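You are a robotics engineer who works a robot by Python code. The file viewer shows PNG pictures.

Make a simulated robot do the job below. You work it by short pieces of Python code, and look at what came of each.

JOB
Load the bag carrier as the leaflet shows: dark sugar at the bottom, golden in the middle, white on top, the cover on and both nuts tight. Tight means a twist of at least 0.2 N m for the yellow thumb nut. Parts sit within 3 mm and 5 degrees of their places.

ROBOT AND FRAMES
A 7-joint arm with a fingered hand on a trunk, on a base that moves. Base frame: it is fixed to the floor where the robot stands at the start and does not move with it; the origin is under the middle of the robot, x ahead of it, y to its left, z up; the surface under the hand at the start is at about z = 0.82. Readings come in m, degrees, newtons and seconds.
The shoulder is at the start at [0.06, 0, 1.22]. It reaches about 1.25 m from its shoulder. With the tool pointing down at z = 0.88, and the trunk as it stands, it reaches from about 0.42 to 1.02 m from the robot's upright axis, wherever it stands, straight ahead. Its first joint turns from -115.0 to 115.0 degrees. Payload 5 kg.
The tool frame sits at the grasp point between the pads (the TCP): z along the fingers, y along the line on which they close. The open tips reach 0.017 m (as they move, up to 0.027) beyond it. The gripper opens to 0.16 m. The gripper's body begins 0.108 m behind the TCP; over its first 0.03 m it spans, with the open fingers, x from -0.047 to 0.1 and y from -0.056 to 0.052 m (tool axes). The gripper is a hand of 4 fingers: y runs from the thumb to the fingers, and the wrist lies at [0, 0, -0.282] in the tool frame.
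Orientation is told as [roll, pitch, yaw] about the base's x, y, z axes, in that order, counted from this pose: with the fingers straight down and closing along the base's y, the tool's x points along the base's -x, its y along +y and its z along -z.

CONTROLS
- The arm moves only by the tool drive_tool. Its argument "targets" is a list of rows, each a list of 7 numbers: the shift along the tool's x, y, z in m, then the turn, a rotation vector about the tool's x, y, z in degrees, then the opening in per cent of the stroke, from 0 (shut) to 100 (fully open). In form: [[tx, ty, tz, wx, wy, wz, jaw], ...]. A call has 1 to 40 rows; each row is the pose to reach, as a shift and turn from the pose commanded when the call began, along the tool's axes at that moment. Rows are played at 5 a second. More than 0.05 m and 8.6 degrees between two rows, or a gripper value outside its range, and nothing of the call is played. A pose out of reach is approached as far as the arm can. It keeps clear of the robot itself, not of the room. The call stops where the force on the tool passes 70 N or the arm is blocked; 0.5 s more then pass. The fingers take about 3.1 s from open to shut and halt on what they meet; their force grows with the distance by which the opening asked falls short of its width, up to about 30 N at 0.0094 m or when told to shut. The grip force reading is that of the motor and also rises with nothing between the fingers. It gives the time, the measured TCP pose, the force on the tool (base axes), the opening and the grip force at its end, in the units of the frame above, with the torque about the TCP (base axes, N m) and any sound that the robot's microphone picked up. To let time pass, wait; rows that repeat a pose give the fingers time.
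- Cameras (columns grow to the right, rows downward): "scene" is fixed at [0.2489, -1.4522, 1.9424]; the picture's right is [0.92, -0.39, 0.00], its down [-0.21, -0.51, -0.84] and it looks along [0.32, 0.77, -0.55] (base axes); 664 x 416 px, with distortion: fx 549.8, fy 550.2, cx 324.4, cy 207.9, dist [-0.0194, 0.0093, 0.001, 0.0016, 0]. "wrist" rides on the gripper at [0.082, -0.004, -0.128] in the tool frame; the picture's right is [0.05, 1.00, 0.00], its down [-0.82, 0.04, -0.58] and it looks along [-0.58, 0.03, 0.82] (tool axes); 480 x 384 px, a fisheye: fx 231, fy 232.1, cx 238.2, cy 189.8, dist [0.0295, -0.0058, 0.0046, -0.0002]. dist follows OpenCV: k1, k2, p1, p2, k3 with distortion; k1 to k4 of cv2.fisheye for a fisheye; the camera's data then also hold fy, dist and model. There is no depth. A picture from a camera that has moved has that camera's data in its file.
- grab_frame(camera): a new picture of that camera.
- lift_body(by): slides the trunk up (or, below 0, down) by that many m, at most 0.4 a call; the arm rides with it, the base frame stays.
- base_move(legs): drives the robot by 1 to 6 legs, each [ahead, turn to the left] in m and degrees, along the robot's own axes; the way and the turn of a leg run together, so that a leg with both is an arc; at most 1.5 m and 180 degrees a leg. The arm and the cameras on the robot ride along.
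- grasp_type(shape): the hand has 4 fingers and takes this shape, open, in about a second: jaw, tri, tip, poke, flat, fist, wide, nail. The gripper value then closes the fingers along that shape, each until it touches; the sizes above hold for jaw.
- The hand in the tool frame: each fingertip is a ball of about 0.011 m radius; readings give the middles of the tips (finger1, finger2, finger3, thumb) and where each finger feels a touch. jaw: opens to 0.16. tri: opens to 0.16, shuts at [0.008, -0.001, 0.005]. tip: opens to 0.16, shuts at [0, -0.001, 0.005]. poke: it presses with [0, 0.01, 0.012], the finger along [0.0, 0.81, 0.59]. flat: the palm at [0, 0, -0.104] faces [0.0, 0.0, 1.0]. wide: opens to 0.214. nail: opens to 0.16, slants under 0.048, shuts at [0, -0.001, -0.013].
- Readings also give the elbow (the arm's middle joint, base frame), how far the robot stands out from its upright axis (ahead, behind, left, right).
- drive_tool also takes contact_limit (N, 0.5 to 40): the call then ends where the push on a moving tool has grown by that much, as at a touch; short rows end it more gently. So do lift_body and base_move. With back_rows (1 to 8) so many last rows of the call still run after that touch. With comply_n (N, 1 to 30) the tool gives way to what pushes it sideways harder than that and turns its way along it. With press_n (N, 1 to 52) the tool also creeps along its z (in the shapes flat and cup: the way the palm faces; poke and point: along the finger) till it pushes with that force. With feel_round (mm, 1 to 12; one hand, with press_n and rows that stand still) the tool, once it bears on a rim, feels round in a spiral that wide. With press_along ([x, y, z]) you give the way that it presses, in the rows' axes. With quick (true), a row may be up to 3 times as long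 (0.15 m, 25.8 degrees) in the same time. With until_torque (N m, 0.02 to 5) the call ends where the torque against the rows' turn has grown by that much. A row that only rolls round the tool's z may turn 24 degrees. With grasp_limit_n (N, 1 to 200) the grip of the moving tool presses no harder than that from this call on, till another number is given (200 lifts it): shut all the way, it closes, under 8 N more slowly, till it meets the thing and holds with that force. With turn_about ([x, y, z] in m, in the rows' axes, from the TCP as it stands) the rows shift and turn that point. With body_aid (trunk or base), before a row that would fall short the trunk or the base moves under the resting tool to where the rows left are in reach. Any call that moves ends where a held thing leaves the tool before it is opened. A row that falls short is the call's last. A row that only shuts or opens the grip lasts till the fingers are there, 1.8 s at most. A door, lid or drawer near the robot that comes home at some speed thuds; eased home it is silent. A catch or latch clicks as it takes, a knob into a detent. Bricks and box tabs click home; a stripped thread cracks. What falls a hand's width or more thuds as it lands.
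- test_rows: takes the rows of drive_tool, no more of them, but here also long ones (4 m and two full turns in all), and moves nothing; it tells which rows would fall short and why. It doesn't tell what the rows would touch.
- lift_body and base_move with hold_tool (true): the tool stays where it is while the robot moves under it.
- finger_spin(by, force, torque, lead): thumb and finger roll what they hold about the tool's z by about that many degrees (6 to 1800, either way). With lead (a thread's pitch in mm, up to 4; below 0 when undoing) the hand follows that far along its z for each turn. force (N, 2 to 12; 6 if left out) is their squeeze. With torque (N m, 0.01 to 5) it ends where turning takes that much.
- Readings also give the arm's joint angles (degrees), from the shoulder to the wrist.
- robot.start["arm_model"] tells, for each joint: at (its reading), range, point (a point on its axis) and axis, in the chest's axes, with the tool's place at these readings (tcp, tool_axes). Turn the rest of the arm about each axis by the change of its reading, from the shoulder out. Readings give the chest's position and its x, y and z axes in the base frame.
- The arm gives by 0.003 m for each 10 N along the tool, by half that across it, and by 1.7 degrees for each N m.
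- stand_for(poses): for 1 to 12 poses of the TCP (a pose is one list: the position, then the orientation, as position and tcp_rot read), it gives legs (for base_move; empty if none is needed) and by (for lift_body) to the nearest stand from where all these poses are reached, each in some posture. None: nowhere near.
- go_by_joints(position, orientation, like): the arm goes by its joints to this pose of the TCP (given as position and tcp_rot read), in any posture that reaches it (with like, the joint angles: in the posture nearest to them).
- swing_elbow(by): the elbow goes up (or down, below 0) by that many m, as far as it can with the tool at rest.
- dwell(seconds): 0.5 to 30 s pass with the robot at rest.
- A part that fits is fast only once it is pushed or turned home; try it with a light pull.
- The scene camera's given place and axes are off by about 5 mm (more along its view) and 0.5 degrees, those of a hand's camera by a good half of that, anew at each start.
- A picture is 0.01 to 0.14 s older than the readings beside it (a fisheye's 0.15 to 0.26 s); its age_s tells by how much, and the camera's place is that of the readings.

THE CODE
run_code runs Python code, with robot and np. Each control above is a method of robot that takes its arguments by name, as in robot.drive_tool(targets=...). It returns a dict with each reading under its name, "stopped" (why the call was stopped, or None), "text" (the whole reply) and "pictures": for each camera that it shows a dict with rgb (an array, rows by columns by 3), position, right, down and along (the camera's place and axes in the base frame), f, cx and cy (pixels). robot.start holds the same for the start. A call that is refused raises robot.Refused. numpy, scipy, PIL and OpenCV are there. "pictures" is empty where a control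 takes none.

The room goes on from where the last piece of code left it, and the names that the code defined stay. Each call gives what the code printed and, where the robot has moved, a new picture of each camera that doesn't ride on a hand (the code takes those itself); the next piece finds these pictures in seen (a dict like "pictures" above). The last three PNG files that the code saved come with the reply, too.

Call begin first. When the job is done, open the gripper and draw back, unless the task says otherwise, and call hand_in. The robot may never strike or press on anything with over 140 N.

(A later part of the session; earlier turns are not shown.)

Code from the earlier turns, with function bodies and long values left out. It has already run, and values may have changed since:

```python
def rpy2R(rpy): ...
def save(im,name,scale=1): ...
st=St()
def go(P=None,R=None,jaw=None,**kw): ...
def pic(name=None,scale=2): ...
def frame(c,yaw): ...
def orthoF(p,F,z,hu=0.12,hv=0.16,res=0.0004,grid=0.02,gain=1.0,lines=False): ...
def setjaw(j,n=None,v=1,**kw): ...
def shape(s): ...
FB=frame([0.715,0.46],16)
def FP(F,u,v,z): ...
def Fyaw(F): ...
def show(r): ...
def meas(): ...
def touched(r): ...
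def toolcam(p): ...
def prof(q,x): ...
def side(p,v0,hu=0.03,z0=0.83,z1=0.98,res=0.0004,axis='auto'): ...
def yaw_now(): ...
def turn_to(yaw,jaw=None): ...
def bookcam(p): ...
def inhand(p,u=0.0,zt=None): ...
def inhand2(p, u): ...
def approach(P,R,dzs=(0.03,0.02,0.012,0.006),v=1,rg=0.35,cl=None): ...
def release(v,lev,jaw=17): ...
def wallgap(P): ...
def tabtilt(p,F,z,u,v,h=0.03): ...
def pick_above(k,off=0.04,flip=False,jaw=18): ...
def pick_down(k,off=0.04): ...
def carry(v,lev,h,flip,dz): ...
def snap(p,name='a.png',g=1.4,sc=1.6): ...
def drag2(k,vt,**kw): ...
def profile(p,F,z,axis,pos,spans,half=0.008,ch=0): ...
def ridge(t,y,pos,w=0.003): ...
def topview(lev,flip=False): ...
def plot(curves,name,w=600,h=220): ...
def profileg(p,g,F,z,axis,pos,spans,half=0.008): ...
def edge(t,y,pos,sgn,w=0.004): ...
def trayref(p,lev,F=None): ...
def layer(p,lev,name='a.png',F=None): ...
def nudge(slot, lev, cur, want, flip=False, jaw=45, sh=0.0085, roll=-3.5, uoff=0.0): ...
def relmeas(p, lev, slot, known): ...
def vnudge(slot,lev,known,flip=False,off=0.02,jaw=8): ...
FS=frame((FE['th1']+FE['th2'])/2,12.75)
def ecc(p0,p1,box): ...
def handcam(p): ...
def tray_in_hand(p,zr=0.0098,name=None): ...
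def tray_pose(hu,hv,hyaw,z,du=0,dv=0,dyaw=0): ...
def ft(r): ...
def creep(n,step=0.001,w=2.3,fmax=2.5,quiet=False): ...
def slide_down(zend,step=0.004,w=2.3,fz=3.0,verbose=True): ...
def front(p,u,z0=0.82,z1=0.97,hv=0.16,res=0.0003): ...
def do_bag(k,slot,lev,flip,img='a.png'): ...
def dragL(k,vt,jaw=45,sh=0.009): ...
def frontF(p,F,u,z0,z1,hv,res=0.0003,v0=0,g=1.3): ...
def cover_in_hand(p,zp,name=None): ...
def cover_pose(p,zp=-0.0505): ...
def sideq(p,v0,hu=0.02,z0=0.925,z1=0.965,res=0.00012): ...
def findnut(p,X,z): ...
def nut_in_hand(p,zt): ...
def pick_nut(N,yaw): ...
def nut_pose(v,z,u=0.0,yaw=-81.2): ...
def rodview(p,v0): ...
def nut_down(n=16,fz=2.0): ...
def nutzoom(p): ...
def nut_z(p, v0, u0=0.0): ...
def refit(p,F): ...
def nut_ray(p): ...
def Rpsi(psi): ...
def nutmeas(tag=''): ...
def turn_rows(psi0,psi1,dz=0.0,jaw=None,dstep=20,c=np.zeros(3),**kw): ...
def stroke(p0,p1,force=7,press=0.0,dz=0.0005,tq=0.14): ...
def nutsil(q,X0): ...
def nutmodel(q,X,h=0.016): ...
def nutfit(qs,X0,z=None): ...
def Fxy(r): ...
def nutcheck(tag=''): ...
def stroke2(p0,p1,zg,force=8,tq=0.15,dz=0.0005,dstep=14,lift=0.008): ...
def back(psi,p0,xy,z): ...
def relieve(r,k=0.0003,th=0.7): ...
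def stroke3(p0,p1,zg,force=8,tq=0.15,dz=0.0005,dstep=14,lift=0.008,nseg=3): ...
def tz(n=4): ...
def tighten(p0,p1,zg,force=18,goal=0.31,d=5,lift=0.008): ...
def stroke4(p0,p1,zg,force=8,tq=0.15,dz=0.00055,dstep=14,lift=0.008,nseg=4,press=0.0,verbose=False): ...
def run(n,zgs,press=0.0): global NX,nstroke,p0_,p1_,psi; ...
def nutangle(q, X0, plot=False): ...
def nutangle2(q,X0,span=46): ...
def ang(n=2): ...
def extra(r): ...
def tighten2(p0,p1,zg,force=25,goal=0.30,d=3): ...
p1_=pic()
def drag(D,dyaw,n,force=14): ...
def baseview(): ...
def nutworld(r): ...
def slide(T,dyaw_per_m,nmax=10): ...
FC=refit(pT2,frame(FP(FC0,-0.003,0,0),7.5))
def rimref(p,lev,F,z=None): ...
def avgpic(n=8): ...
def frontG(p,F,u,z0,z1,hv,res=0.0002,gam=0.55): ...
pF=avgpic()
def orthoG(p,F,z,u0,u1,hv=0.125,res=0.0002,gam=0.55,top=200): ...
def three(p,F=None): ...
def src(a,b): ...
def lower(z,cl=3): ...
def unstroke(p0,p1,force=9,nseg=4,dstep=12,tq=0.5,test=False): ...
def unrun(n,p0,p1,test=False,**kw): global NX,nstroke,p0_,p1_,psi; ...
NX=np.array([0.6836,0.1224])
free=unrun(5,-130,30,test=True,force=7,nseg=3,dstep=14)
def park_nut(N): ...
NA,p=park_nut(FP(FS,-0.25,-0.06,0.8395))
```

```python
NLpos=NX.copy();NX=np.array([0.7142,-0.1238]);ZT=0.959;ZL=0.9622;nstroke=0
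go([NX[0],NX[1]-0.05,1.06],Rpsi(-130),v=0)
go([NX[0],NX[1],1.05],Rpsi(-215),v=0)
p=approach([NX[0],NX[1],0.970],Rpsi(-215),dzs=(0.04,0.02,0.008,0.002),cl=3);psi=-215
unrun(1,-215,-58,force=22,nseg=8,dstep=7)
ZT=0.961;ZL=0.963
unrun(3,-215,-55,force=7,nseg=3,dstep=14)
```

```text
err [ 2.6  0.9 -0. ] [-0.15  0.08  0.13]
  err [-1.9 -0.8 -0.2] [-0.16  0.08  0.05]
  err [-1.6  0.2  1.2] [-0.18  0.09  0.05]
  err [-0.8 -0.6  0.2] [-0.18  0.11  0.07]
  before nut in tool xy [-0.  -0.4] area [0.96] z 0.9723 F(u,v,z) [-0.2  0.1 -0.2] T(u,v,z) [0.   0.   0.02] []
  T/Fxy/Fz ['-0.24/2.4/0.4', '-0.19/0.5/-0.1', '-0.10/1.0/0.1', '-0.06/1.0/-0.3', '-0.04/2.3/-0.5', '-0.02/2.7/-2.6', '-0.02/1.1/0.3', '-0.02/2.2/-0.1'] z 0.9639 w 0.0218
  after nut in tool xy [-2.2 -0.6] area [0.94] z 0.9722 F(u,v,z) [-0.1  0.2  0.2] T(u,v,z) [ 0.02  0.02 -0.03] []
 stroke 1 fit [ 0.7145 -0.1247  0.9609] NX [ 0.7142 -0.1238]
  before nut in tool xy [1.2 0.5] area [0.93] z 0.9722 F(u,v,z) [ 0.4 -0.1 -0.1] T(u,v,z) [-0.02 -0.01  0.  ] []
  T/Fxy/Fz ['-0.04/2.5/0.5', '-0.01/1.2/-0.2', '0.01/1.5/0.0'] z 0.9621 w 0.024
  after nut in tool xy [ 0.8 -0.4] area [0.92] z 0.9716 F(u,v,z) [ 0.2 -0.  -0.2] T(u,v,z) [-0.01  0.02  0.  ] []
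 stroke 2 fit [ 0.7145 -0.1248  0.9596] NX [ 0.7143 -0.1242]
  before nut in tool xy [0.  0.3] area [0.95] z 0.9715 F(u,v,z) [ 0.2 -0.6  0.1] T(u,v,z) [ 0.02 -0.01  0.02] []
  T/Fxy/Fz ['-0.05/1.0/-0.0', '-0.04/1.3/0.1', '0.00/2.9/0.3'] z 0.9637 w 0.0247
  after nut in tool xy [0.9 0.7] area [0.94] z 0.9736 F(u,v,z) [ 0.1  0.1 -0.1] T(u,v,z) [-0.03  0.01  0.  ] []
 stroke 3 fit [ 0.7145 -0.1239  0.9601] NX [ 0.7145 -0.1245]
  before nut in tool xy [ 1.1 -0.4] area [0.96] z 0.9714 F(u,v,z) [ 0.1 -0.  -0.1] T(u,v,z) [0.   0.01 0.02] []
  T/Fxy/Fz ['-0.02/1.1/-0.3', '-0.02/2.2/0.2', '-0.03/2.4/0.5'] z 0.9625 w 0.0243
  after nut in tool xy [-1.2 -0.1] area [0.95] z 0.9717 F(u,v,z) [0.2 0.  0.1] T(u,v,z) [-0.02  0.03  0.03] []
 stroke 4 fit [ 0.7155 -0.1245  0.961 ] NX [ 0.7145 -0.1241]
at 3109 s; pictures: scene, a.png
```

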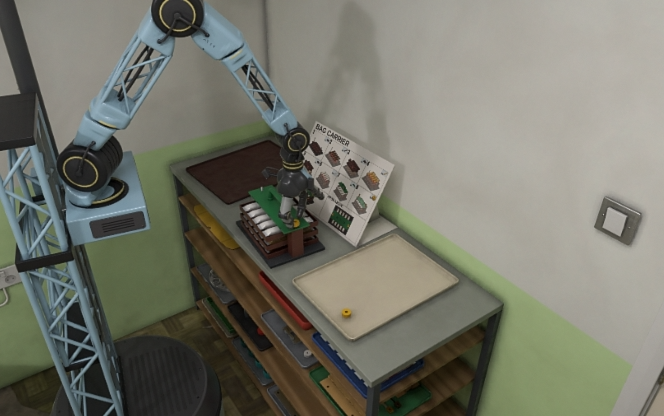

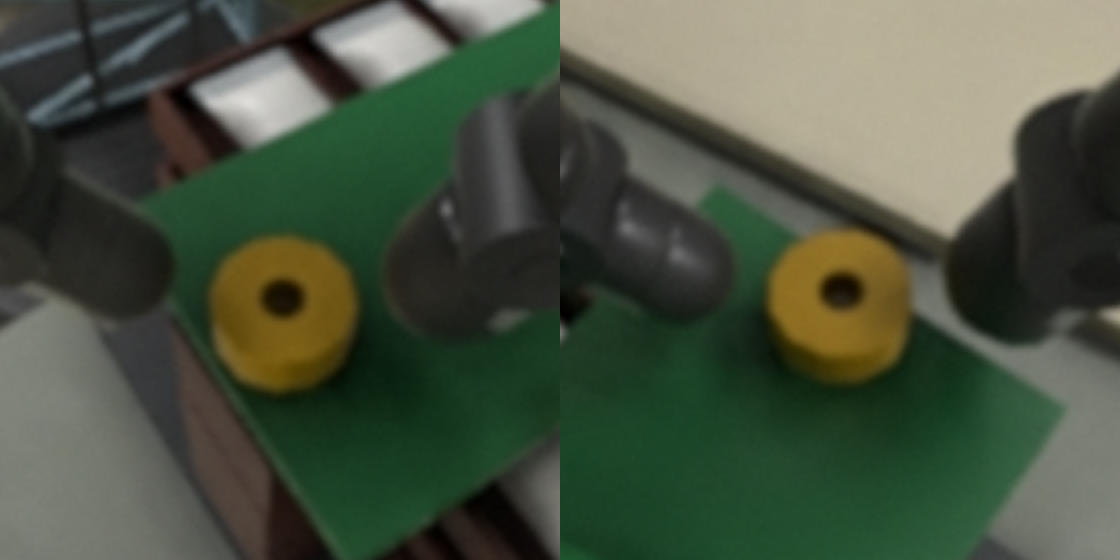

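```python
unrun(5,-215,-55,force=7,nseg=3,dstep=14)
free=False
if nstroke==9:
    ZT=0.963;ZL=0.9645
    free=unrun(4,-215,-55,test=True,force=7,nseg=3,dstep=14);print(free)
if free: print(nut_in_hand(p1_,0.003),st.P)
```

```text
before nut in tool xy [-0.1  1.5] area [0.95] z 0.9729 F(u,v,z) [0.2 0.  0.2] T(u,v,z) [ 0.01 -0.04  0.  ] []
  T/Fxy/Fz ['-0.03/1.2/0.3', '-0.04/0.6/-1.6', '-0.03/1.0/-0.3'] z 0.9638 w 0.0224
  after nut in tool xy [-0.2  0.6] area [0.97] z 0.9736 F(u,v,z) [-0.   0.  -0.2] T(u,v,z) [-0.01 -0.01  0.03] []
 stroke 5 fit [ 0.7146 -0.1248  0.9609] NX [ 0.7149 -0.1242]
  before nut in tool xy [-0.4  1.1] area [0.98] z 0.9717 F(u,v,z) [ 0.1 -0.2  0.2] T(u,v,z) [ 0.01 -0.   -0.02] []
  T/Fxy/Fz ['-0.02/2.4/-0.5', '-0.04/1.0/-0.6', '-0.02/1.7/0.0'] z 0.9644 w 0.0244
  after nut in tool xy [-0.4  0.2] area [0.95] z 0.9728 F(u,v,z) [-0.1  0.1  0.5] T(u,v,z) [-0.03  0.    0.01] []
 stroke 6 fit [ 0.7145 -0.1248  0.9615] NX [ 0.7146 -0.1245]
  before nut in tool xy [-0.8 -0.2] area [0.97] z 0.9720 F(u,v,z) [-0.1 -0.   0.2] T(u,v,z) [ 0.01 -0.   -0.01] []
  T/Fxy/Fz ['-0.01/4.1/0.1', '-0.02/2.6/-0.1', '-0.01/0.3/0.4'] z 0.963 w 0.0225
  after nut in tool xy [0.2 0.4] area [0.96] z 0.9732 F(u,v,z) [0.2 0.  0.1] T(u,v,z) [ 0.01 -0.03  0.02] []
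 stroke 7 fit [ 0.7145 -0.1242  0.9619] NX [ 0.7146 -0.1245]
  before nut in tool xy [-1.8  0.4] area [0.99] z 0.9723 F(u,v,z) [ 0.1 -0.1  0.3] T(u,v,z) [-0.01  0.    0.03] []
  T/Fxy/Fz ['-0.02/2.7/-0.2', '-0.01/2.9/-0.1', '-0.04/2.7/-1.8'] z 0.9648 w 0.0213
  after nut in tool xy [-0.8  0.6] area [0.99] z 0.9724 F(u,v,z) [-0.2  0.  -0. ] T(u,v,z) [-0.01 -0.02  0.  ] []
 stroke 8 fit [ 0.7145 -0.1244  0.9638] NX [ 0.7146 -0.1245]
  before nut in tool xy [-2.4 -0.2] area [0.98] z 0.9728 F(u,v,z) [-0.  -0.3  0.1] T(u,v,z) [-0.04  0.02  0.  ] []
  T/Fxy/Fz ['-0.04/0.5/-0.2', '-0.01/3.4/-0.2', '-0.01/2.2/-0.4'] z 0.9623 w 0.0215
  after nut in tool xy [-3.2  0.9] area [0.99] z 0.9709 F(u,v,z) [-0.3  0.1 -0.2] T(u,v,z) [0.   0.02 0.02] []
 stroke 9 fit [ 0.7151 -0.1241  0.9654] NX [ 0.7147 -0.1246]
  before nut in tool xy [0.4 0.4] area [0.95] z 0.9753 F(u,v,z) [0.3 0.3 0.2] T(u,v,z) [-0.03 -0.05 -0.02] []
  T/Fxy/Fz ['0.01/0.5/0.0', '-0.02/2.6/0.6', '0.00/0.4/0.2'] z 0.9647 w 0.0204
  pull [0.09, -0.17, 0.12, 0.24, -0.07, 0.0, -0.15, -0.21] 0.9705 0.0204 FREE
True
(array([-0.0017,  0.0002]), np.float64(40.98316193808269)) [ 0.7148 -0.1233  0.9691]
at 3227 s; pictures: scene, a.png
```

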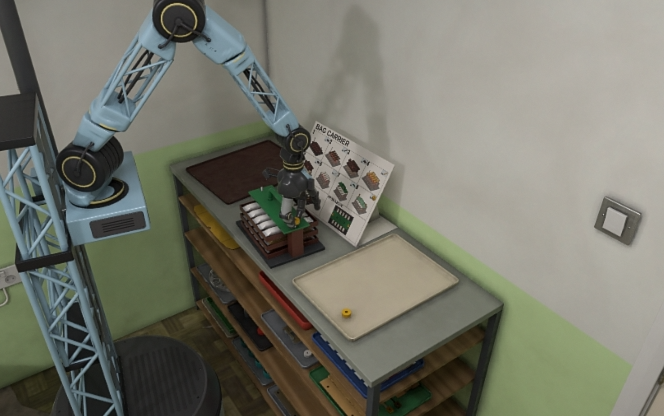

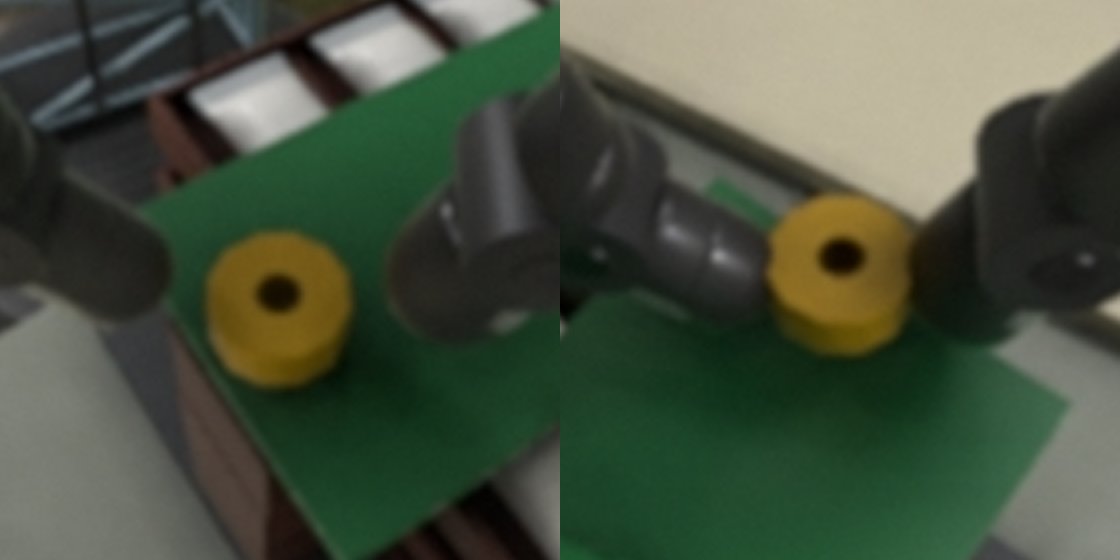

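```python
NRpos=NX.copy()
NB,p=park_nut(FP(FS,-0.25,0.03,0.8395))
save(frontG(pF,FC,0.0,0.925,1.005,0.145,res=0.00025,gam=0.8),'a.png');print(NLpos,NRpos)
```

```text
carried 0.0203 [1, 3]
   [0.7339, -0.3449, 0.8418] w 0.0213 f 7.0 F [-0.17, 0.37, 2.86] touch [None, [-0.0006, 0.0131, 0.0068], None, [0.0004, -0.0171, 0.0077]] 
  nut at [ 0.7327 -0.3474  0.8395] 39.75033310383083
[0.6835 0.1226] [ 0.7147 -0.1242]
at 3258 s; pictures: scene, a.png
```

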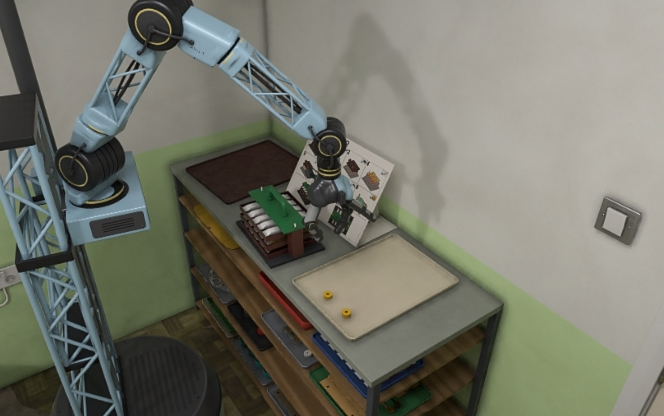

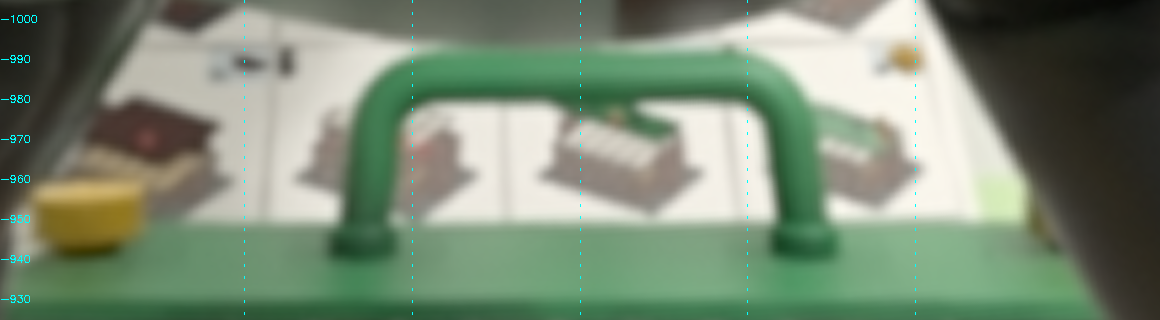

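```python
FC=frame((NLpos+NRpos)/2,np.degrees(np.arctan2(NRpos[0]-NLpos[0],NLpos[1]-NRpos[1])));YC=Fyaw(FC);print(FC[0],YC)
go(FP(FC,0,-0.1,1.09),Rpsi(-90),v=0)
shape('jaw');setjaw(25,v=0)
go(FP(FC,0,0,1.07),Rpsi(-90),v=0)
p=approach(FP(FC,0.0005,0,1.005),Rpsi(-90),dzs=(0.04,0.02,0.008,0.0),cl=3,v=0)
r=go(FP(FC,0.0005,0,0.9903),v=0,step=0.004,contact_limit=3);Pm,Rm,p,r=meas();show(r);print(Pm)
for j in (14,10,7,4,0):
    r=setjaw(j,3,v=0,grasp_limit_n=6);s=r['stopped'];r=robot.dwell(seconds=0.5);print(j,ft(r),r['grip_width'],r['finger_force'],r.get('touch'),s or '')
    if s or np.linalg.norm(r['mean force'])>6: break
p=pic();snap(p,'a.png',g=1.2)
```

```text
[ 0.6991 -0.0008  0.    ] 7.215170840217337
   [0.7003, -0.0002, 0.9896] w 0.0413 f 0.1 F [0.04, -0.06, -0.05] touch None 
[0.6997 0.     0.9897]
14 z 0.9896 F(u,v,z) [ 0.1 -0.1  0.2] T(u,v,z) [ 0.04 -0.05  0.03] 0.0217 0.1 None 
10 z 0.9896 F(u,v,z) [0.  0.2 0.2] T(u,v,z) [-0.02 -0.02 -0.01] 0.0154 0.2 None 
7 z 0.9897 F(u,v,z) [-0.5 -0.2  0.2] T(u,v,z) [0.02 0.02 0.  ] 0.0116 1.7 [[0.0305, 0.0072, 0.0056], [0.0004, 0.0065, 0.0059], [-0.0305, 0.0071, 0.0064], [0.0003, -0.0067, 0.0051]] 
4 z 0.9894 F(u,v,z) [-0.2  0.  -0.5] T(u,v,z) [-0.01 -0.04  0.06] 0.0125 6.1 [[0.0297, 0.0071, 0.005], [-0.0003, 0.0071, 0.0053], [-0.0294, 0.0069, 0.0049], [0.0006, -0.0074, 0.0053]] 
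0 z 0.9894 F(u,v,z) [-0.6 -0.1 -0.2] T(u,v,z) [ 0.02 -0.   -0.02] 0.0125 5.9 [[0.0295, 0.007, 0.0046], [0.0007, 0.0062, 0.0048], [-0.0303, 0.0065, 0.0046], [-0.0002, -0.0076, 0.0049]]
at 3284 s; pictures: scene, a.png
```

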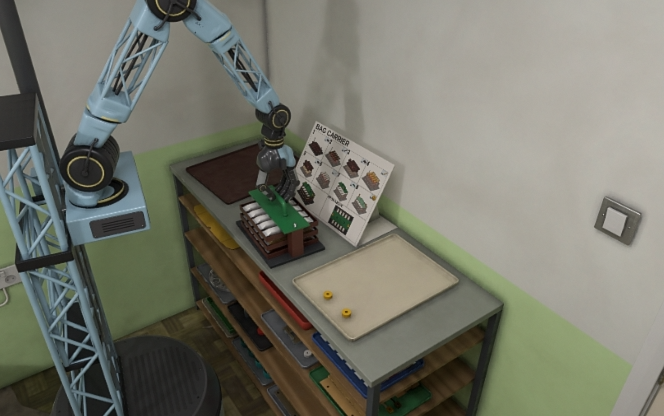

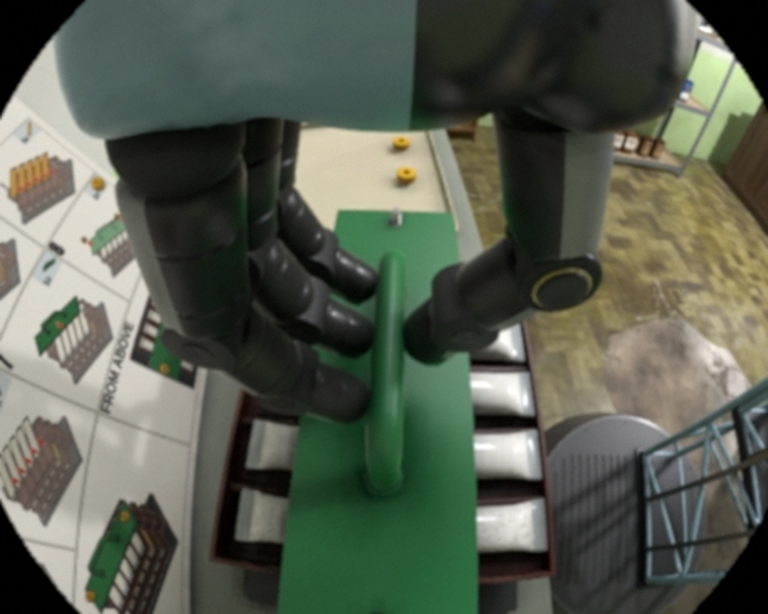

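```python
def slide_up(zend,step=0.003,w=1.7,fz=3.5,verbose=True):
    while st.P[2]<zend-1e-5:
        r=st.last;F=np.array(r.get('mean force',r['wrist_force']));F[2]=0
        d=np.clip(F*0.00022,-0.0007,0.0007)*(np.linalg.norm(F)>0.8)
        s=min(step,zend-st.P[2])
        r=go(st.P+d+[0,0,s],v=0,step=0.0015,contact_limit=w+5);sp=r['stopped'];r=robot.dwell(seconds=0.5);st.last=r
        if verbose or sp: print('  cmd %.4f'%st.P[2],ft(r),r['grip_width'],'STOP' if sp else '')
        if -r['mean force'][2]-w>fz or sp: return False
    return True
r=setjaw(0,4,v=0,grasp_limit_n=17);st.last=r=robot.dwell(seconds=0.5);show(r)
pCV=pic();print(cover_pose(pCV,-0.05))
ok=slide_up(0.995,0.0015) and slide_up(1.015,0.004)
if ok:
    go([st.P[0],st.P[1],1.045],v=0,step=0.008);r=robot.dwell(seconds=1.5);show(r)
    p=pic();print(cover_pose(p,-0.05));snap(p,'a.png',g=1.2)
```

```text
[0.7004, -0.0002, 0.9892] w 0.0114 f 17.5 F [-0.19, 0.0, -0.26] touch [[0.03, 0.0069, 0.0045], [-0.0003, 0.0065, 0.0051], [-0.0295, 0.0074, 0.0049], [-0.001, -0.0066, 0.005]] 
(np.float64(4.459999999993883e-05), -0.0042, np.float64(0.02864788975654198))
  cmd 0.9918 z 0.9912 F(u,v,z) [-0.2 -0.2 -0.4] T(u,v,z) [0.01 0.02 0.01] 0.0114 
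  cmd 0.9933 z 0.9928 F(u,v,z) [-0.1 -0.4 -1.8] T(u,v,z) [ 0.01 -0.04  0.03] 0.0114 
  cmd 0.9948 z 0.9940 F(u,v,z) [-0.3  0.3 -1.9] T(u,v,z) [ 0.02 -0.   -0.02] 0.0114 
  cmd 0.9950 z 0.9940 F(u,v,z) [-0.  -0.5 -1.6] T(u,v,z) [0.01 0.04 0.03] 0.0114 
  cmd 0.9990 z 0.9986 F(u,v,z) [-0.7 -0.3 -2.1] T(u,v,z) [-0.02  0.03  0.  ] 0.0114 
  cmd 1.0030 z 1.0034 F(u,v,z) [-0.3 -0.2 -1.9] T(u,v,z) [ 0.04 -0.01  0.  ] 0.0114 
  cmd 1.0077 z 1.0086 F(u,v,z) [-0.2  0.2  0.9] T(u,v,z) [-0.02  0.    0.03] 0.0 STOP
at 3294 s; pictures: scene
```

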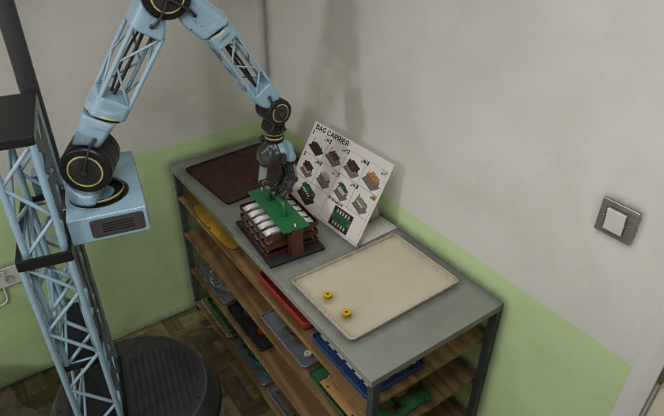

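```python
print(st.last['text'])
p_a=pic()
go(st.P+[0,0,0.02],v=0,step=0.01);setjaw(25,v=0);Pm,Rm,p,r=meas()
save(np.hstack([p_a['rgb'][::-1,::-1],p['rgb'][::-1,::-1]]),'a.png',1.5)
save(orthoF(bookcam(p),FC,0.9395,0.11,0.16,gain=1.3,res=0.0003),'b.png')
```

```text
time_s: 3294.2
position: [0.7009, -0.0006, 1.0086]
tcp_rot: [0.2, 0.0, -83.1]
wrist_force: [0.8, 1.0, 2.1]
mean force: [-0.19, 0.18, 0.89]
wrist_torque: [-0.02, 0.0, 0.03]
grip_width: 0.0
finger_force: 9.4
shape: jaw
fingertips: [[0.0299, 0.0039, 0.0038], [-0.0003, 0.0114, 0.0068], [-0.0296, 0.0039, 0.0044], [-0.0003, -0.0067, 0.003]]
touch: [[0.028, -0.0002, 0.016], -, [-0.0328, 0.0014, 0.0161], -]
joint angles: [15.5, 25.9, 18.4, 124.3, -15.1, 31.7, 6.8]
elbow: [0.4288, -0.0556, 1.6604]
trunk travel left (down, up): [-0.583, 0.407]
robot x, y, heading: [0.1169, 0.0016, -0.2]
stands out: [0.649, 0.31, 0.35, 0.35]
chest position: [0.1172, -0.0011, 1.2274]
chest axes: [[1.0, -0.0042, -0.0001], [0.0042, 1.0, -0.0001], [0.0001, 0.0001, 1.0]]
stops so far: 1, the hardest at 85 N
at 3298 s; pictures: scene, a.png, b.png
```

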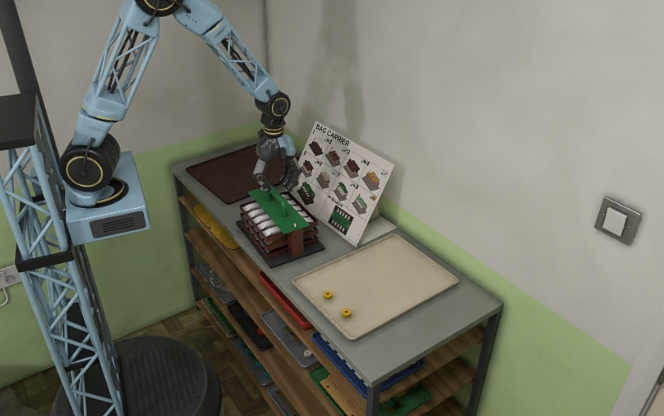

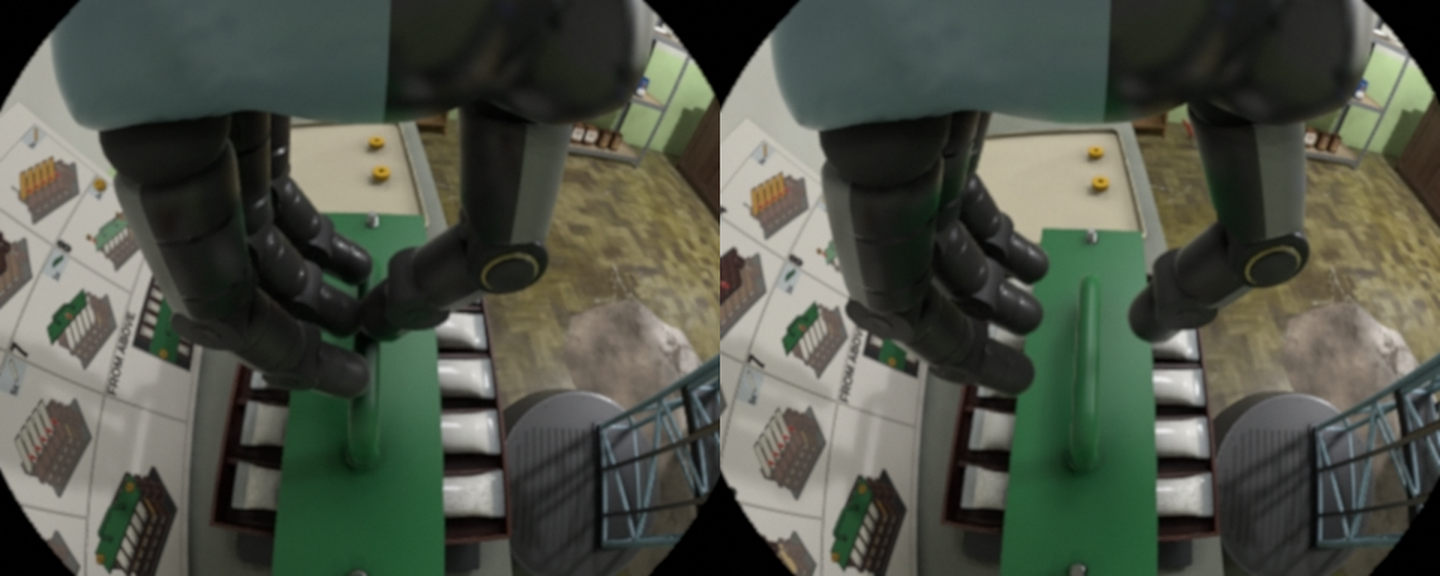

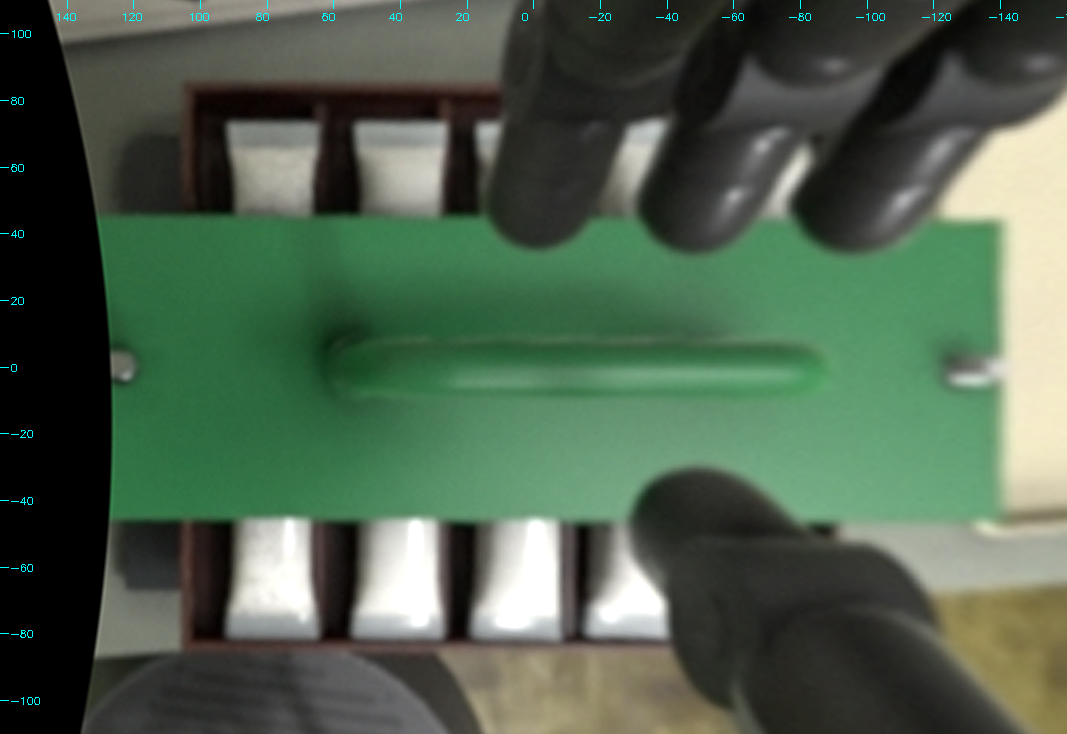

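```python
p=approach(FP(FC,0.0005,0,1.0),Rpsi(-90),dzs=(0.012,0.004,0.0),cl=3,v=0)
r=go(FP(FC,0.0005,0,0.9898),v=0,step=0.004,contact_limit=3);Pm,Rm,p,r=meas();print(Pm)
for j in (12,7,4,0):
    r=setjaw(j,3,v=0,grasp_limit_n=6);s=r['stopped'];r=robot.dwell(seconds=0.5)
    if s or np.linalg.norm(r['mean force'])>6: print(s,ft(r));break
r=setjaw(0,3,v=0,grasp_limit_n=11);r=robot.dwell(seconds=0.5);st.last=r;show(r)
def tl(r): return [None if t is None else round(t[2]*1e3,1) for t in r.get('touch',[])],[round(t[2]*1e3,1) for t in r['fingertips']]
for i in range(26):
    F=Fxy(r);d=np.clip(F*0.00022,-0.0005,0.0005)*(np.linalg.norm(F)>0.6)
    r=go(st.P+[d[0],d[1],0.001],v=0,contact_limit=6);s=r['stopped'];r=robot.dwell(seconds=0.5);st.last=r
    print('%.4f'%st.P[2],ft(r),r['grip_width'],*tl(r),s or '')
    if s or abs(r['mean force'][2])>4.5 or r['grip_width']<0.008: break
p=pic();snap(p,'a.png',g=1.2)
```

```text
[ 0.7009 -0.0017  0.99  ]
   [0.7014, -0.0013, 0.9903] w 0.0121 f 11.4 F [-0.41, -0.05, 0.07] touch [[0.0303, 0.007, 0.0048], [-0.0006, 0.0075, 0.005], [-0.0295, 0.007, 0.0054], [-0.0004, -0.0064, 0.0042]] 
0.9908 z 0.9903 F(u,v,z) [-0.6  0.1  0.4] T(u,v,z) [-0.   -0.02 -0.02] 0.0121 [5.4, 5.2, 6.4, 4.2] [5.7, 5.9, 5.4, 4.5] 
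0.9918 z 0.9903 F(u,v,z) [-0.7 -0.2  0.4] T(u,v,z) [-0.01  0.   -0.03] 0.0121 [4.7, 5.1, 4.5, 3.6] [5.7, 5.9, 5.4, 4.5] 
0.9928 z 0.9907 F(u,v,z) [-0.4  0.2 -1. ] T(u,v,z) [ 0.    0.01 -0.02] 0.0121 [5.5, 5.1, 5.0, 3.8] [5.7, 5.9, 5.4, 4.5] 
0.9938 z 0.9915 F(u,v,z) [-0.4 -0.1 -2. ] T(u,v,z) [0.02 0.03 0.01] 0.0119 [4.9, 5.1, 5.0, 4.5] [5.7, 5.9, 5.4, 4.5] 
0.9948 z 0.9914 F(u,v,z) [-0.4  0.2 -1.6] T(u,v,z) [-0.05 -0.01  0.  ] 0.0119 [5.6, 4.0, 5.3, 4.5] [5.7, 5.9, 5.4, 4.5] 
0.9958 z 0.9937 F(u,v,z) [-0.2 -0.1 -1.1] T(u,v,z) [-0.06  0.01  0.  ] 0.0119 [4.5, 5.0, 5.0, 4.0] [5.7, 5.9, 5.4, 4.5] 
0.9968 z 0.9943 F(u,v,z) [-0.2 -0.7 -1.8] T(u,v,z) [-0.07 -0.03 -0.02] 0.0119 [4.7, 5.3, 4.9, 3.9] [5.7, 5.9, 5.4, 4.5] 
0.9978 z 0.9960 F(u,v,z) [-0.4  0.  -1.4] T(u,v,z) [ 0.02  0.02 -0.01] 0.0119 [4.9, 5.4, 5.3, 4.3] [5.7, 5.9, 5.4, 4.5] 
0.9988 z 0.9966 F(u,v,z) [ 0.  -0.  -1.9] T(u,v,z) [-0.04 -0.02  0.  ] 0.0119 [5.6, 5.0, 5.0, 3.6] [5.7, 5.9, 5.4, 4.5] 
0.9998 z 0.9981 F(u,v,z) [ 0.1 -0.3 -1.5] T(u,v,z) [-0.04  0.01 -0.03] 0.0119 [5.0, 4.6, 5.1, 3.9] [5.7, 5.9, 5.4, 4.5] 
1.0008 z 0.9994 F(u,v,z) [ 0.  -0.3 -1.4] T(u,v,z) [-0.02  0.    0.02] 0.0119 [4.8, 5.5, 5.1, 4.0] [5.7, 5.9, 5.4, 4.5] 
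1.0018 z 0.9998 F(u,v,z) [ 0.1 -0.3 -2.2] T(u,v,z) [-0.03  0.02 -0.01] 0.0119 [5.3, 5.1, 5.0, 3.5] [5.7, 5.9, 5.4, 4.5] 
1.0028 z 1.0012 F(u,v,z) [-0.1 -0.6 -1.4] T(u,v,z) [-0.05  0.01  0.01] 0.0119 [5.6, 5.4, 5.2, 3.6] [5.7, 5.9, 5.4, 4.5] 
1.0038 z 1.0015 F(u,v,z) [ 0.   0.  -1.7] T(u,v,z) [-0.02 -0.02  0.01] 0.0119 [4.8, 5.4, 4.6, 5.2] [5.7, 5.9, 5.4, 4.5] 
1.0048 z 1.0027 F(u,v,z) [ 0.2 -0.4 -1.6] T(u,v,z) [-0.02  0.   -0.04] 0.0119 [5.2, 5.1, 4.6, 4.1] [5.7, 5.9, 5.4, 4.5] 
1.0058 z 1.0030 F(u,v,z) [-0.1 -0.3 -1.9] T(u,v,z) [-0.02 -0.02  0.03] 0.0119 [4.9, 4.8, 4.7, 3.5] [5.7, 5.9, 5.4, 4.5] 
1.0068 z 1.0040 F(u,v,z) [-0.  -0.1 -1.8] T(u,v,z) [-0.04  0.03 -0.05] 0.0119 [5.4, 5.2, 4.8, 3.6] [5.7, 5.9, 5.4, 4.5] 
1.0078 z 1.0047 F(u,v,z) [-0.1 -0.5 -1.5] T(u,v,z) [-0.   -0.03 -0.07] 0.012 [4.2, 5.6, 5.3, 4.1] [5.7, 5.9, 5.4, 4.5] 
1.0088 z 1.0057 F(u,v,z) [ 0.1 -0.1 -1.8] T(u,v,z) [-0.   -0.03  0.  ] 0.0119 [4.8, 5.5, 4.2, 4.4] [5.7, 5.9, 5.4, 4.5] 
1.0098 z 1.0066 F(u,v,z) [ 0.1  0.1 -2. ] T(u,v,z) [ 0.01  0.01 -0.01] 0.0119 [4.6, 5.1, 5.3, 3.9] [5.7, 5.9, 5.4, 4.5] 
1.0108 z 1.0092 F(u,v,z) [ 0.3  0.2 -1.9] T(u,v,z) [-0.03 -0.03 -0.02] 0.0119 [4.8, 4.8, 5.6, 4.0] [5.7, 5.9, 5.4, 4.5] 
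1.0118 z 1.0107 F(u,v,z) [-0.2 -0.1 -1.7] T(u,v,z) [-0.02  0.01  0.  ] 0.0119 [5.1, 4.4, 4.8, 4.5] [5.7, 5.9, 5.4, 4.5] 
1.0128 z 1.0116 F(u,v,z) [ 0.1  0.  -1.9] T(u,v,z) [ 0.01 -0.01  0.  ] 0.0119 [5.0, 4.8, 4.9, 3.8] [5.7, 5.9, 5.4, 4.5] 
1.0138 z 1.0116 F(u,v,z) [-0.1  0.1 -1.6] T(u,v,z) [-0.02  0.01  0.04] 0.0119 [5.3, 5.2, 5.2, 3.9] [5.7, 5.9, 5.4, 4.5] 
1.0148 z 1.0129 F(u,v,z) [ 0.1  0.  -1.6] T(u,v,z) [0.   0.02 0.03] 0.0119 [5.2, 5.5, 5.1, 4.2] [5.7, 5.9, 5.4, 4.5] 
1.0158 z 1.0137 F(u,v,z) [-0.2  0.2 -1.9] T(u,v,z) [-0.04 -0.03  0.01] 0.0119 [4.9, 4.6, 5.2, 4.0] [5.7, 5.9, 5.4, 4.5]
at 3338 s; pictures: scene, a.png
```

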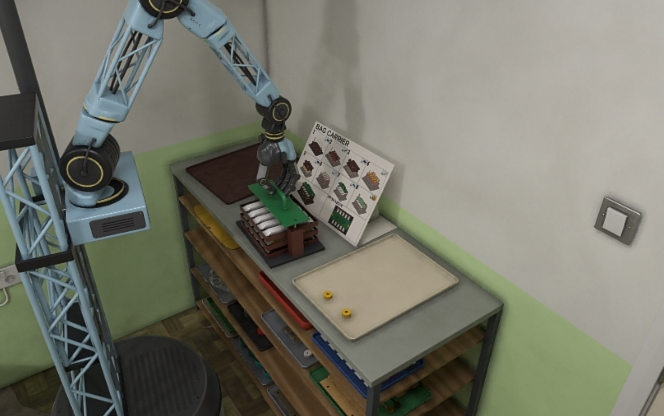

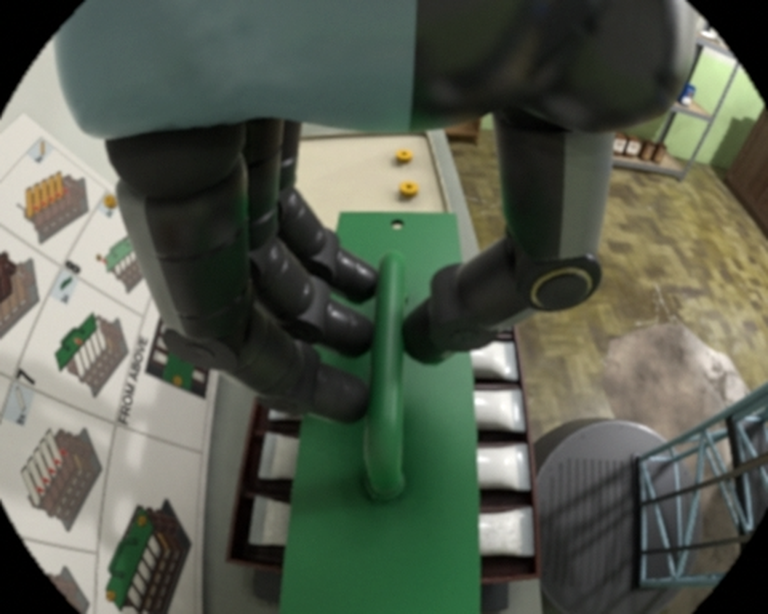

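```python
go(st.P+[0,0,0.015],v=0,step=0.004)
PCs=FP(FB,-0.11,0.012,0.88);RCs=rpy2R([0,0,16-90])
r=go([0.62,0.33,st.P[2]],RCs,v=0,step=0.012,astep=1);print(r['stopped'],r['grip_width'])
assert not r['stopped']
r=go([PCs[0],PCs[1],0.92],v=0,step=0.008);print(r['stopped'],r['grip_width'])
assert not r['stopped']
p=approach(PCs+[0,0,0.007],RCs,dzs=(0.025,0.01,0.0),cl=4,v=0)
slide_down(0.872,0.001,w=1.7,fz=2.2)
p=pic();snap(p,'a.png',g=1.2)
```

```text
None 0.0108
None 0.0108
  cmd 0.8864 z 0.8864 F(u,v,z) [-0.  -0.1 -1.4] T(u,v,z) [ 0.03 -0.   -0.02] 
  cmd 0.8854 z 0.8840 F(u,v,z) [-0.1 -0.3 -1.6] T(u,v,z) [-0.01 -0.01  0.  ] 
  cmd 0.8844 z 0.8841 F(u,v,z) [-0.2  0.2 -1.8] T(u,v,z) [ 0.    0.01 -0.03] 
  cmd 0.8834 z 0.8823 F(u,v,z) [ 0.5  0.2 -2. ] T(u,v,z) [ 0.    0.01 -0.01] 
  cmd 0.8824 z 0.8824 F(u,v,z) [-0.5  0.3 -2. ] T(u,v,z) [-0.01 -0.02  0.  ] 
  cmd 0.8814 z 0.8809 F(u,v,z) [ 0.2 -0.  -1.6] T(u,v,z) [-0.   -0.01 -0.02] 
  cmd 0.8804 z 0.8794 F(u,v,z) [-0.2  0.2 -1.8] T(u,v,z) [-0.01 -0.03 -0.01] 
  cmd 0.8794 z 0.8800 F(u,v,z) [-0.2 -0.1 -1.6] T(u,v,z) [-0.01 -0.01  0.  ] 
  cmd 0.8784 z 0.8790 F(u,v,z) [-0.  -0.1 -1.8] T(u,v,z) [ 0.01 -0.02  0.01] 
  cmd 0.8774 z 0.8777 F(u,v,z) [-0.6 -0.3  0.7] T(u,v,z) [ 0.03 -0.03  0.  ]
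at 3364 s; pictures: scene, a.png
```

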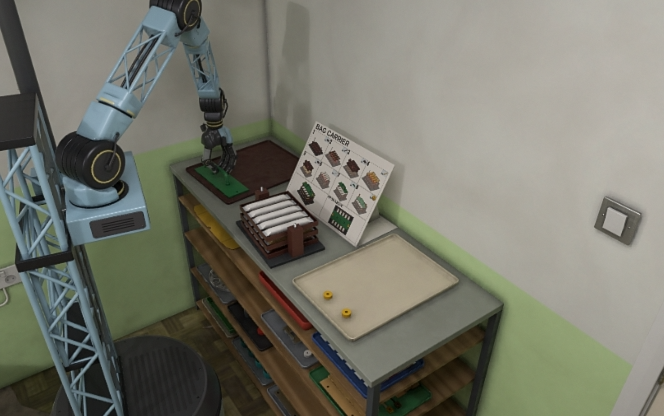

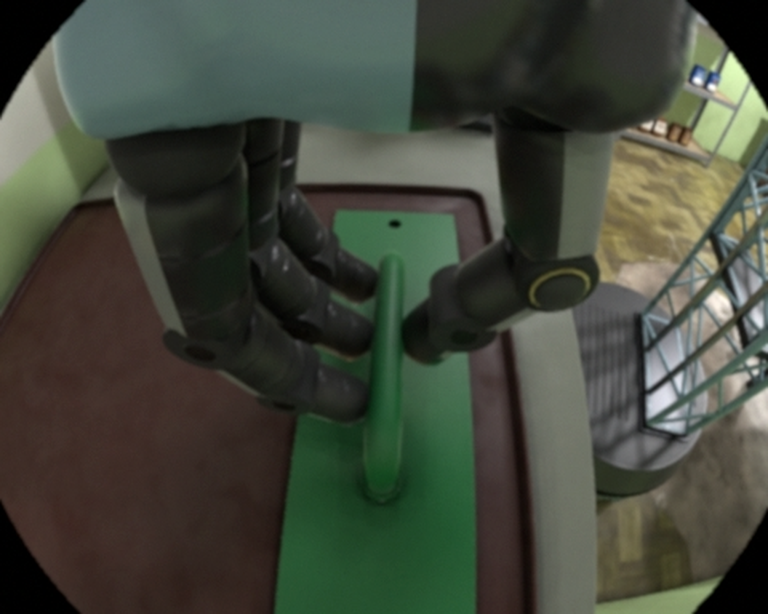

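```python
PCs=np.array(st.P);RCs=st.R.copy();print(PCs,st.last['position'])
go(st.P+[0,0,0.0005],v=0);r=setjaw(25,7,v=0);show(r)
go([st.P[0],st.P[1],1.05],step=0.012,v=0)
go(FP(FC,-0.03,0.1,1.07),Rpsi(-90),v=0)
shape('wide')
for j in (96,91,87,84):
    r=setjaw(j,4,v=0);print(j,r['grip_width'],r['fingertips'])
setjaw(97,4,v=0)
p=approach(FP(FC,0,0,0.96),Rpsi(-90),dzs=(0.07,0.04,0.02,0.0),cl=4,v=1)
snap(p,'a.png',g=1.2)
save(orthoF(bookcam(p),FC,0.9165,0.13,0.17,gain=1.4,res=0.0003),'b.png')
```

```text
[0.606  0.4415 0.8774] [0.6062, 0.4394, 0.8777]
   [0.6062, 0.4396, 0.8776] w 0.0391 f 0.0 F [-0.07, -0.03, 0.12] touch None 
96 0.2063 [[0.0297, 0.1114, -0.0082], [-0.0001, 0.1136, -0.0083], [-0.0305, 0.1131, -0.0095], [0.0004, -0.1152, -0.0122]]
91 0.1959 [[0.0298, 0.1073, -0.0064], [0.0005, 0.1075, -0.0044], [-0.0302, 0.108, -0.0043], [0.0, -0.1095, -0.0075]]
87 0.1883 [[0.0299, 0.1035, -0.0021], [-0.0002, 0.1031, -0.0022], [-0.0302, 0.1042, -0.0022], [-0.0001, -0.1061, -0.0045]]
84 0.1796 [[0.0304, 0.0996, 0.0002], [0.0001, 0.1003, 0.0011], [-0.0303, 0.0991, -0.0004], [0.0006, -0.1023, -0.0025]]
  err [-0.6 -0.3 -0.5] [ 0.04  0.1  -0.26]
  err [ 0.7 -1.2 -0.6] [ 0.07  0.12 -0.26]
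  err [ 1.   0.1 -0.8] [ 0.1   0.11 -0.23]
  err [ 0.9 -0.6 -1. ] [-0.05 -0.02 -0.11]
at 3390 s; pictures: scene, a.png, b.png
```

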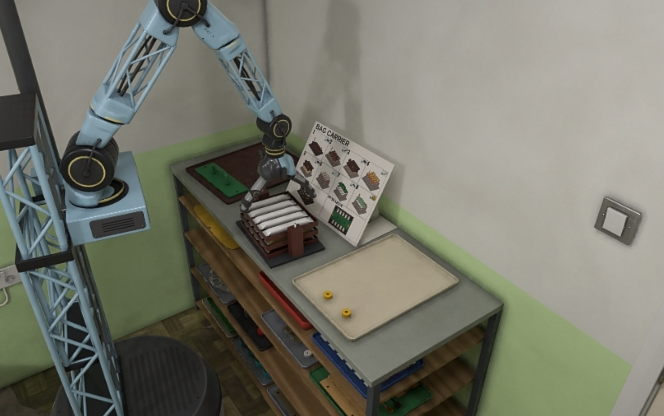

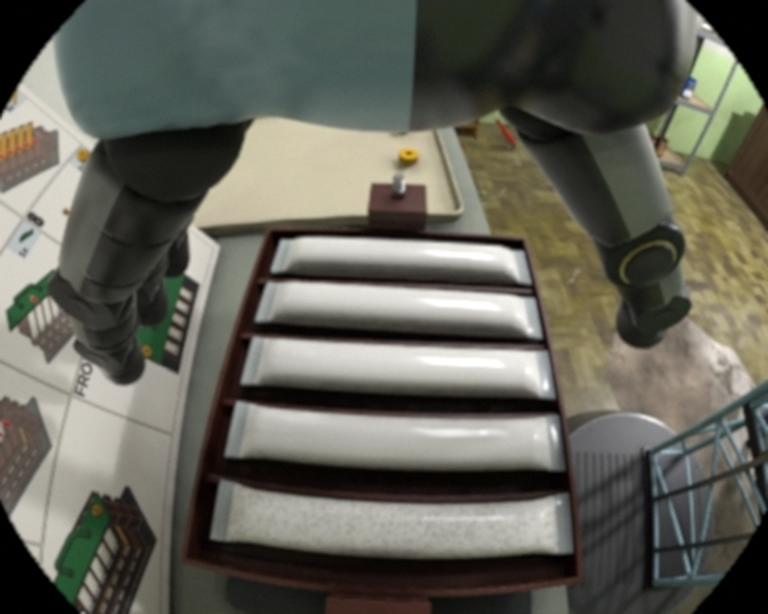

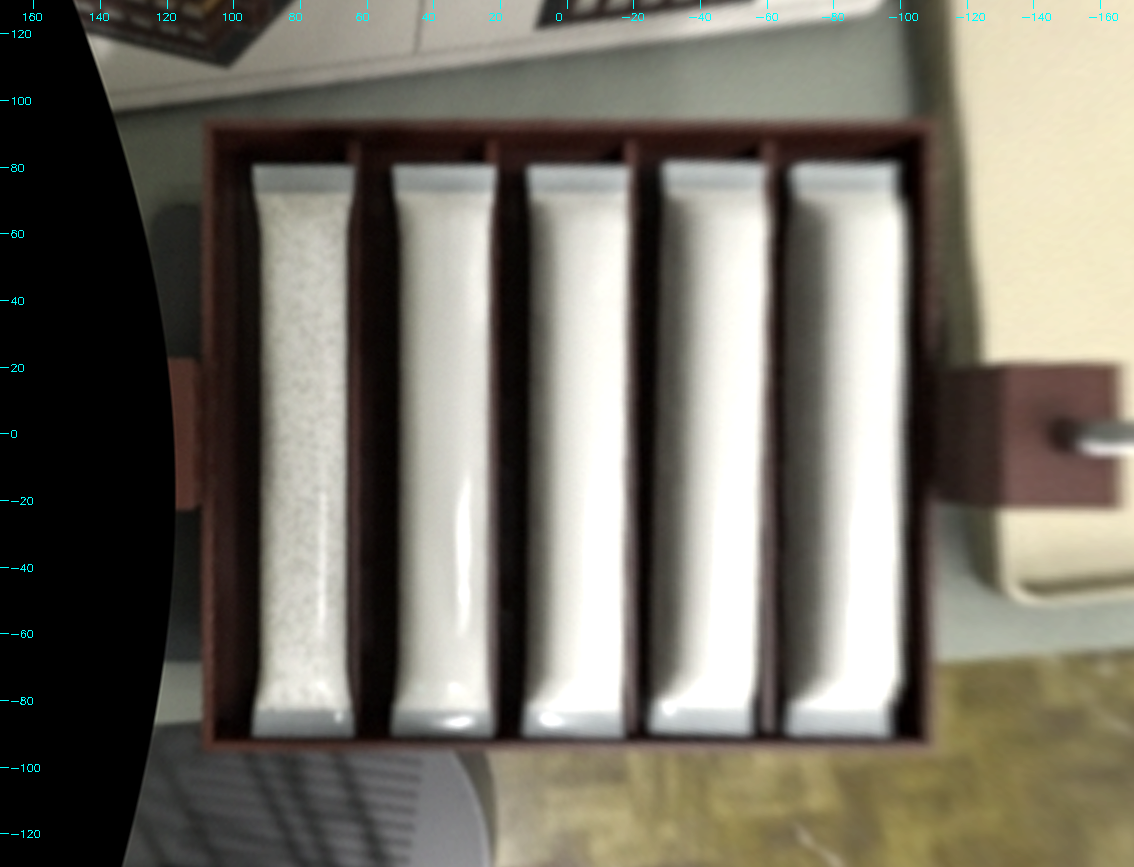

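```python
def grip_tray(P,force=26):
    r=go(P+[0,0,0.02],v=0,step=0.005,contact_limit=4);assert not r['stopped'],r['stopped']
    Pm,Rm,p,r=meas();e=Pm-st.P;st.P=st.P+0.4*e
    r=go(P,v=0,step=0.003,contact_limit=4);assert not r['stopped'],r['stopped']
    Pm,Rm,p,r=meas();print('  at',Pm,ft(r),touched(r))
    for j in (90,87,84,80,70):
        r=setjaw(j,3,v=0,grasp_limit_n=8);s=r['stopped'];r=robot.dwell(seconds=0.5);relieve(r,k=0.00025,th=1.0)
        if s or np.linalg.norm(r['mean force'])>8: print(s,ft(r));raise RuntimeError('closing')
    show(r)
    r=setjaw(70,6,v=0,grasp_limit_n=force);r=robot.dwell(seconds=0.6);st.last=r;show(r);print(ft(r),tl(r))
grip_tray(FP(FC,0.0008,0,0.9098))
r=st.last
for i in range(10):
    F=Fxy(r);d=np.clip(F*0.00022,-0.0005,0.0005)*(np.linalg.norm(F)>0.6)
    r=go(st.P+[d[0],d[1],0.001],v=0,contact_limit=10);s=r['stopped'];r=robot.dwell(seconds=0.5);st.last=r
    print('%.4f'%st.P[2],ft(r),r['grip_width'],*tl(r),s or '')
    if s or abs(r['mean force'][2])>11 or len(touched(r))<3: break
p=pic();snap(p,'a.png',g=1.2)
```

```text
at [ 0.7    -0.0004  0.9107] z 0.9107 F(u,v,z) [ 0.3  0.1 -0. ] T(u,v,z) [0.   0.   0.03] []
   [0.6997, -0.0009, 0.9124] w 0.1864 f 8.1 F [-0.23, -0.47, 2.64] touch [[0.0295, 0.0926, -0.0083], [-0.0006, 0.0921, -0.0076], [-0.0304, 0.0922, -0.008], [0.0001, -0.0934, -0.0091]] 
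   [0.6999, -0.0009, 0.9126] w 0.1878 f 25.9 F [-0.38, 0.0, 3.1] touch [[0.0306, 0.0923, -0.0079], [0.0003, 0.0917, -0.0072], [-0.0301, 0.0919, -0.008], [0.0002, -0.0949, -0.0077]] 
z 0.9126 F(u,v,z) [-0.4  0.   3.1] T(u,v,z) [ 0.01 -0.03  0.03] ([-7.9, -7.2, -8.0, -7.7], [-1.2, -0.7, 0.2, -3.5])
0.9108 z 0.9127 F(u,v,z) [-0.5  0.2  1.1] T(u,v,z) [-0.03 -0.06  0.03] 0.1879 [-8.1, -8.5, -8.4, -8.3] [-1.2, -0.7, 0.2, -3.5] 
0.9118 z 0.9127 F(u,v,z) [-0.3 -0.3  0.6] T(u,v,z) [-0.01 -0.06  0.02] 0.1879 [-8.1, -8.0, -8.5, -8.1] [-1.2, -0.7, 0.2, -3.5] 
0.9128 z 0.9130 F(u,v,z) [-0.4 -0.2 -3.9] T(u,v,z) [-0.   -0.02 -0.02] 0.1871 [-7.9, -8.1, -6.7, -8.1] [-1.2, -0.7, 0.2, -3.8] 
0.9138 z 0.9134 F(u,v,z) [-1.  -2.5 -4.9] T(u,v,z) [ 0.03 -0.    0.04] 0.1873 [-8.0, -8.6, -7.7, -7.5] [-1.2, -0.7, 0.2, -3.6] 
0.9148 z 0.9129 F(u,v,z) [ 0.2 -2.8 -4.6] T(u,v,z) [0.05 0.   0.04] 0.1877 [-8.3, -7.5, -8.4, -7.3] [-1.2, -0.7, 0.2, -2.3] 
0.9158 z 0.9153 F(u,v,z) [ 0.2 -0.4 -4. ] T(u,v,z) [-0.01  0.01  0.  ] 0.1877 [-7.4, -8.3, -8.1, -8.1] [-1.2, -0.7, 0.2, -2.3] 
0.9168 z 0.9146 F(u,v,z) [-0.7 -0.5 -4.3] T(u,v,z) [-0.04  0.01  0.04] 0.1877 [-7.6, -7.7, -8.0, -7.8] [-1.2, -0.7, 0.2, -2.3] 
0.9178 z 0.9158 F(u,v,z) [-1.4 -0.3 -4.7] T(u,v,z) [-0.02 -0.02  0.05] 0.1877 [-8.1, -8.0, -8.2, -7.4] [-1.2, -0.7, 0.2, -2.3] 
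0.9188 z 0.9160 F(u,v,z) [-0.1 -0.1 -4.2] T(u,v,z) [0.   0.02 0.01] 0.1861 [-7.8, -7.9, -6.8, -7.0] [-1.2, -0.7, 0.2, -2.3] 
0.9198 z 0.9181 F(u,v,z) [-0.2  0.1 -4.5] T(u,v,z) [ 0.01 -0.03 -0.01] 0.1861 [-7.9, -8.1, -7.4, -6.7] [-1.2, -0.7, 0.2, -2.3]
at 3415 s; pictures: scene, a.png
```

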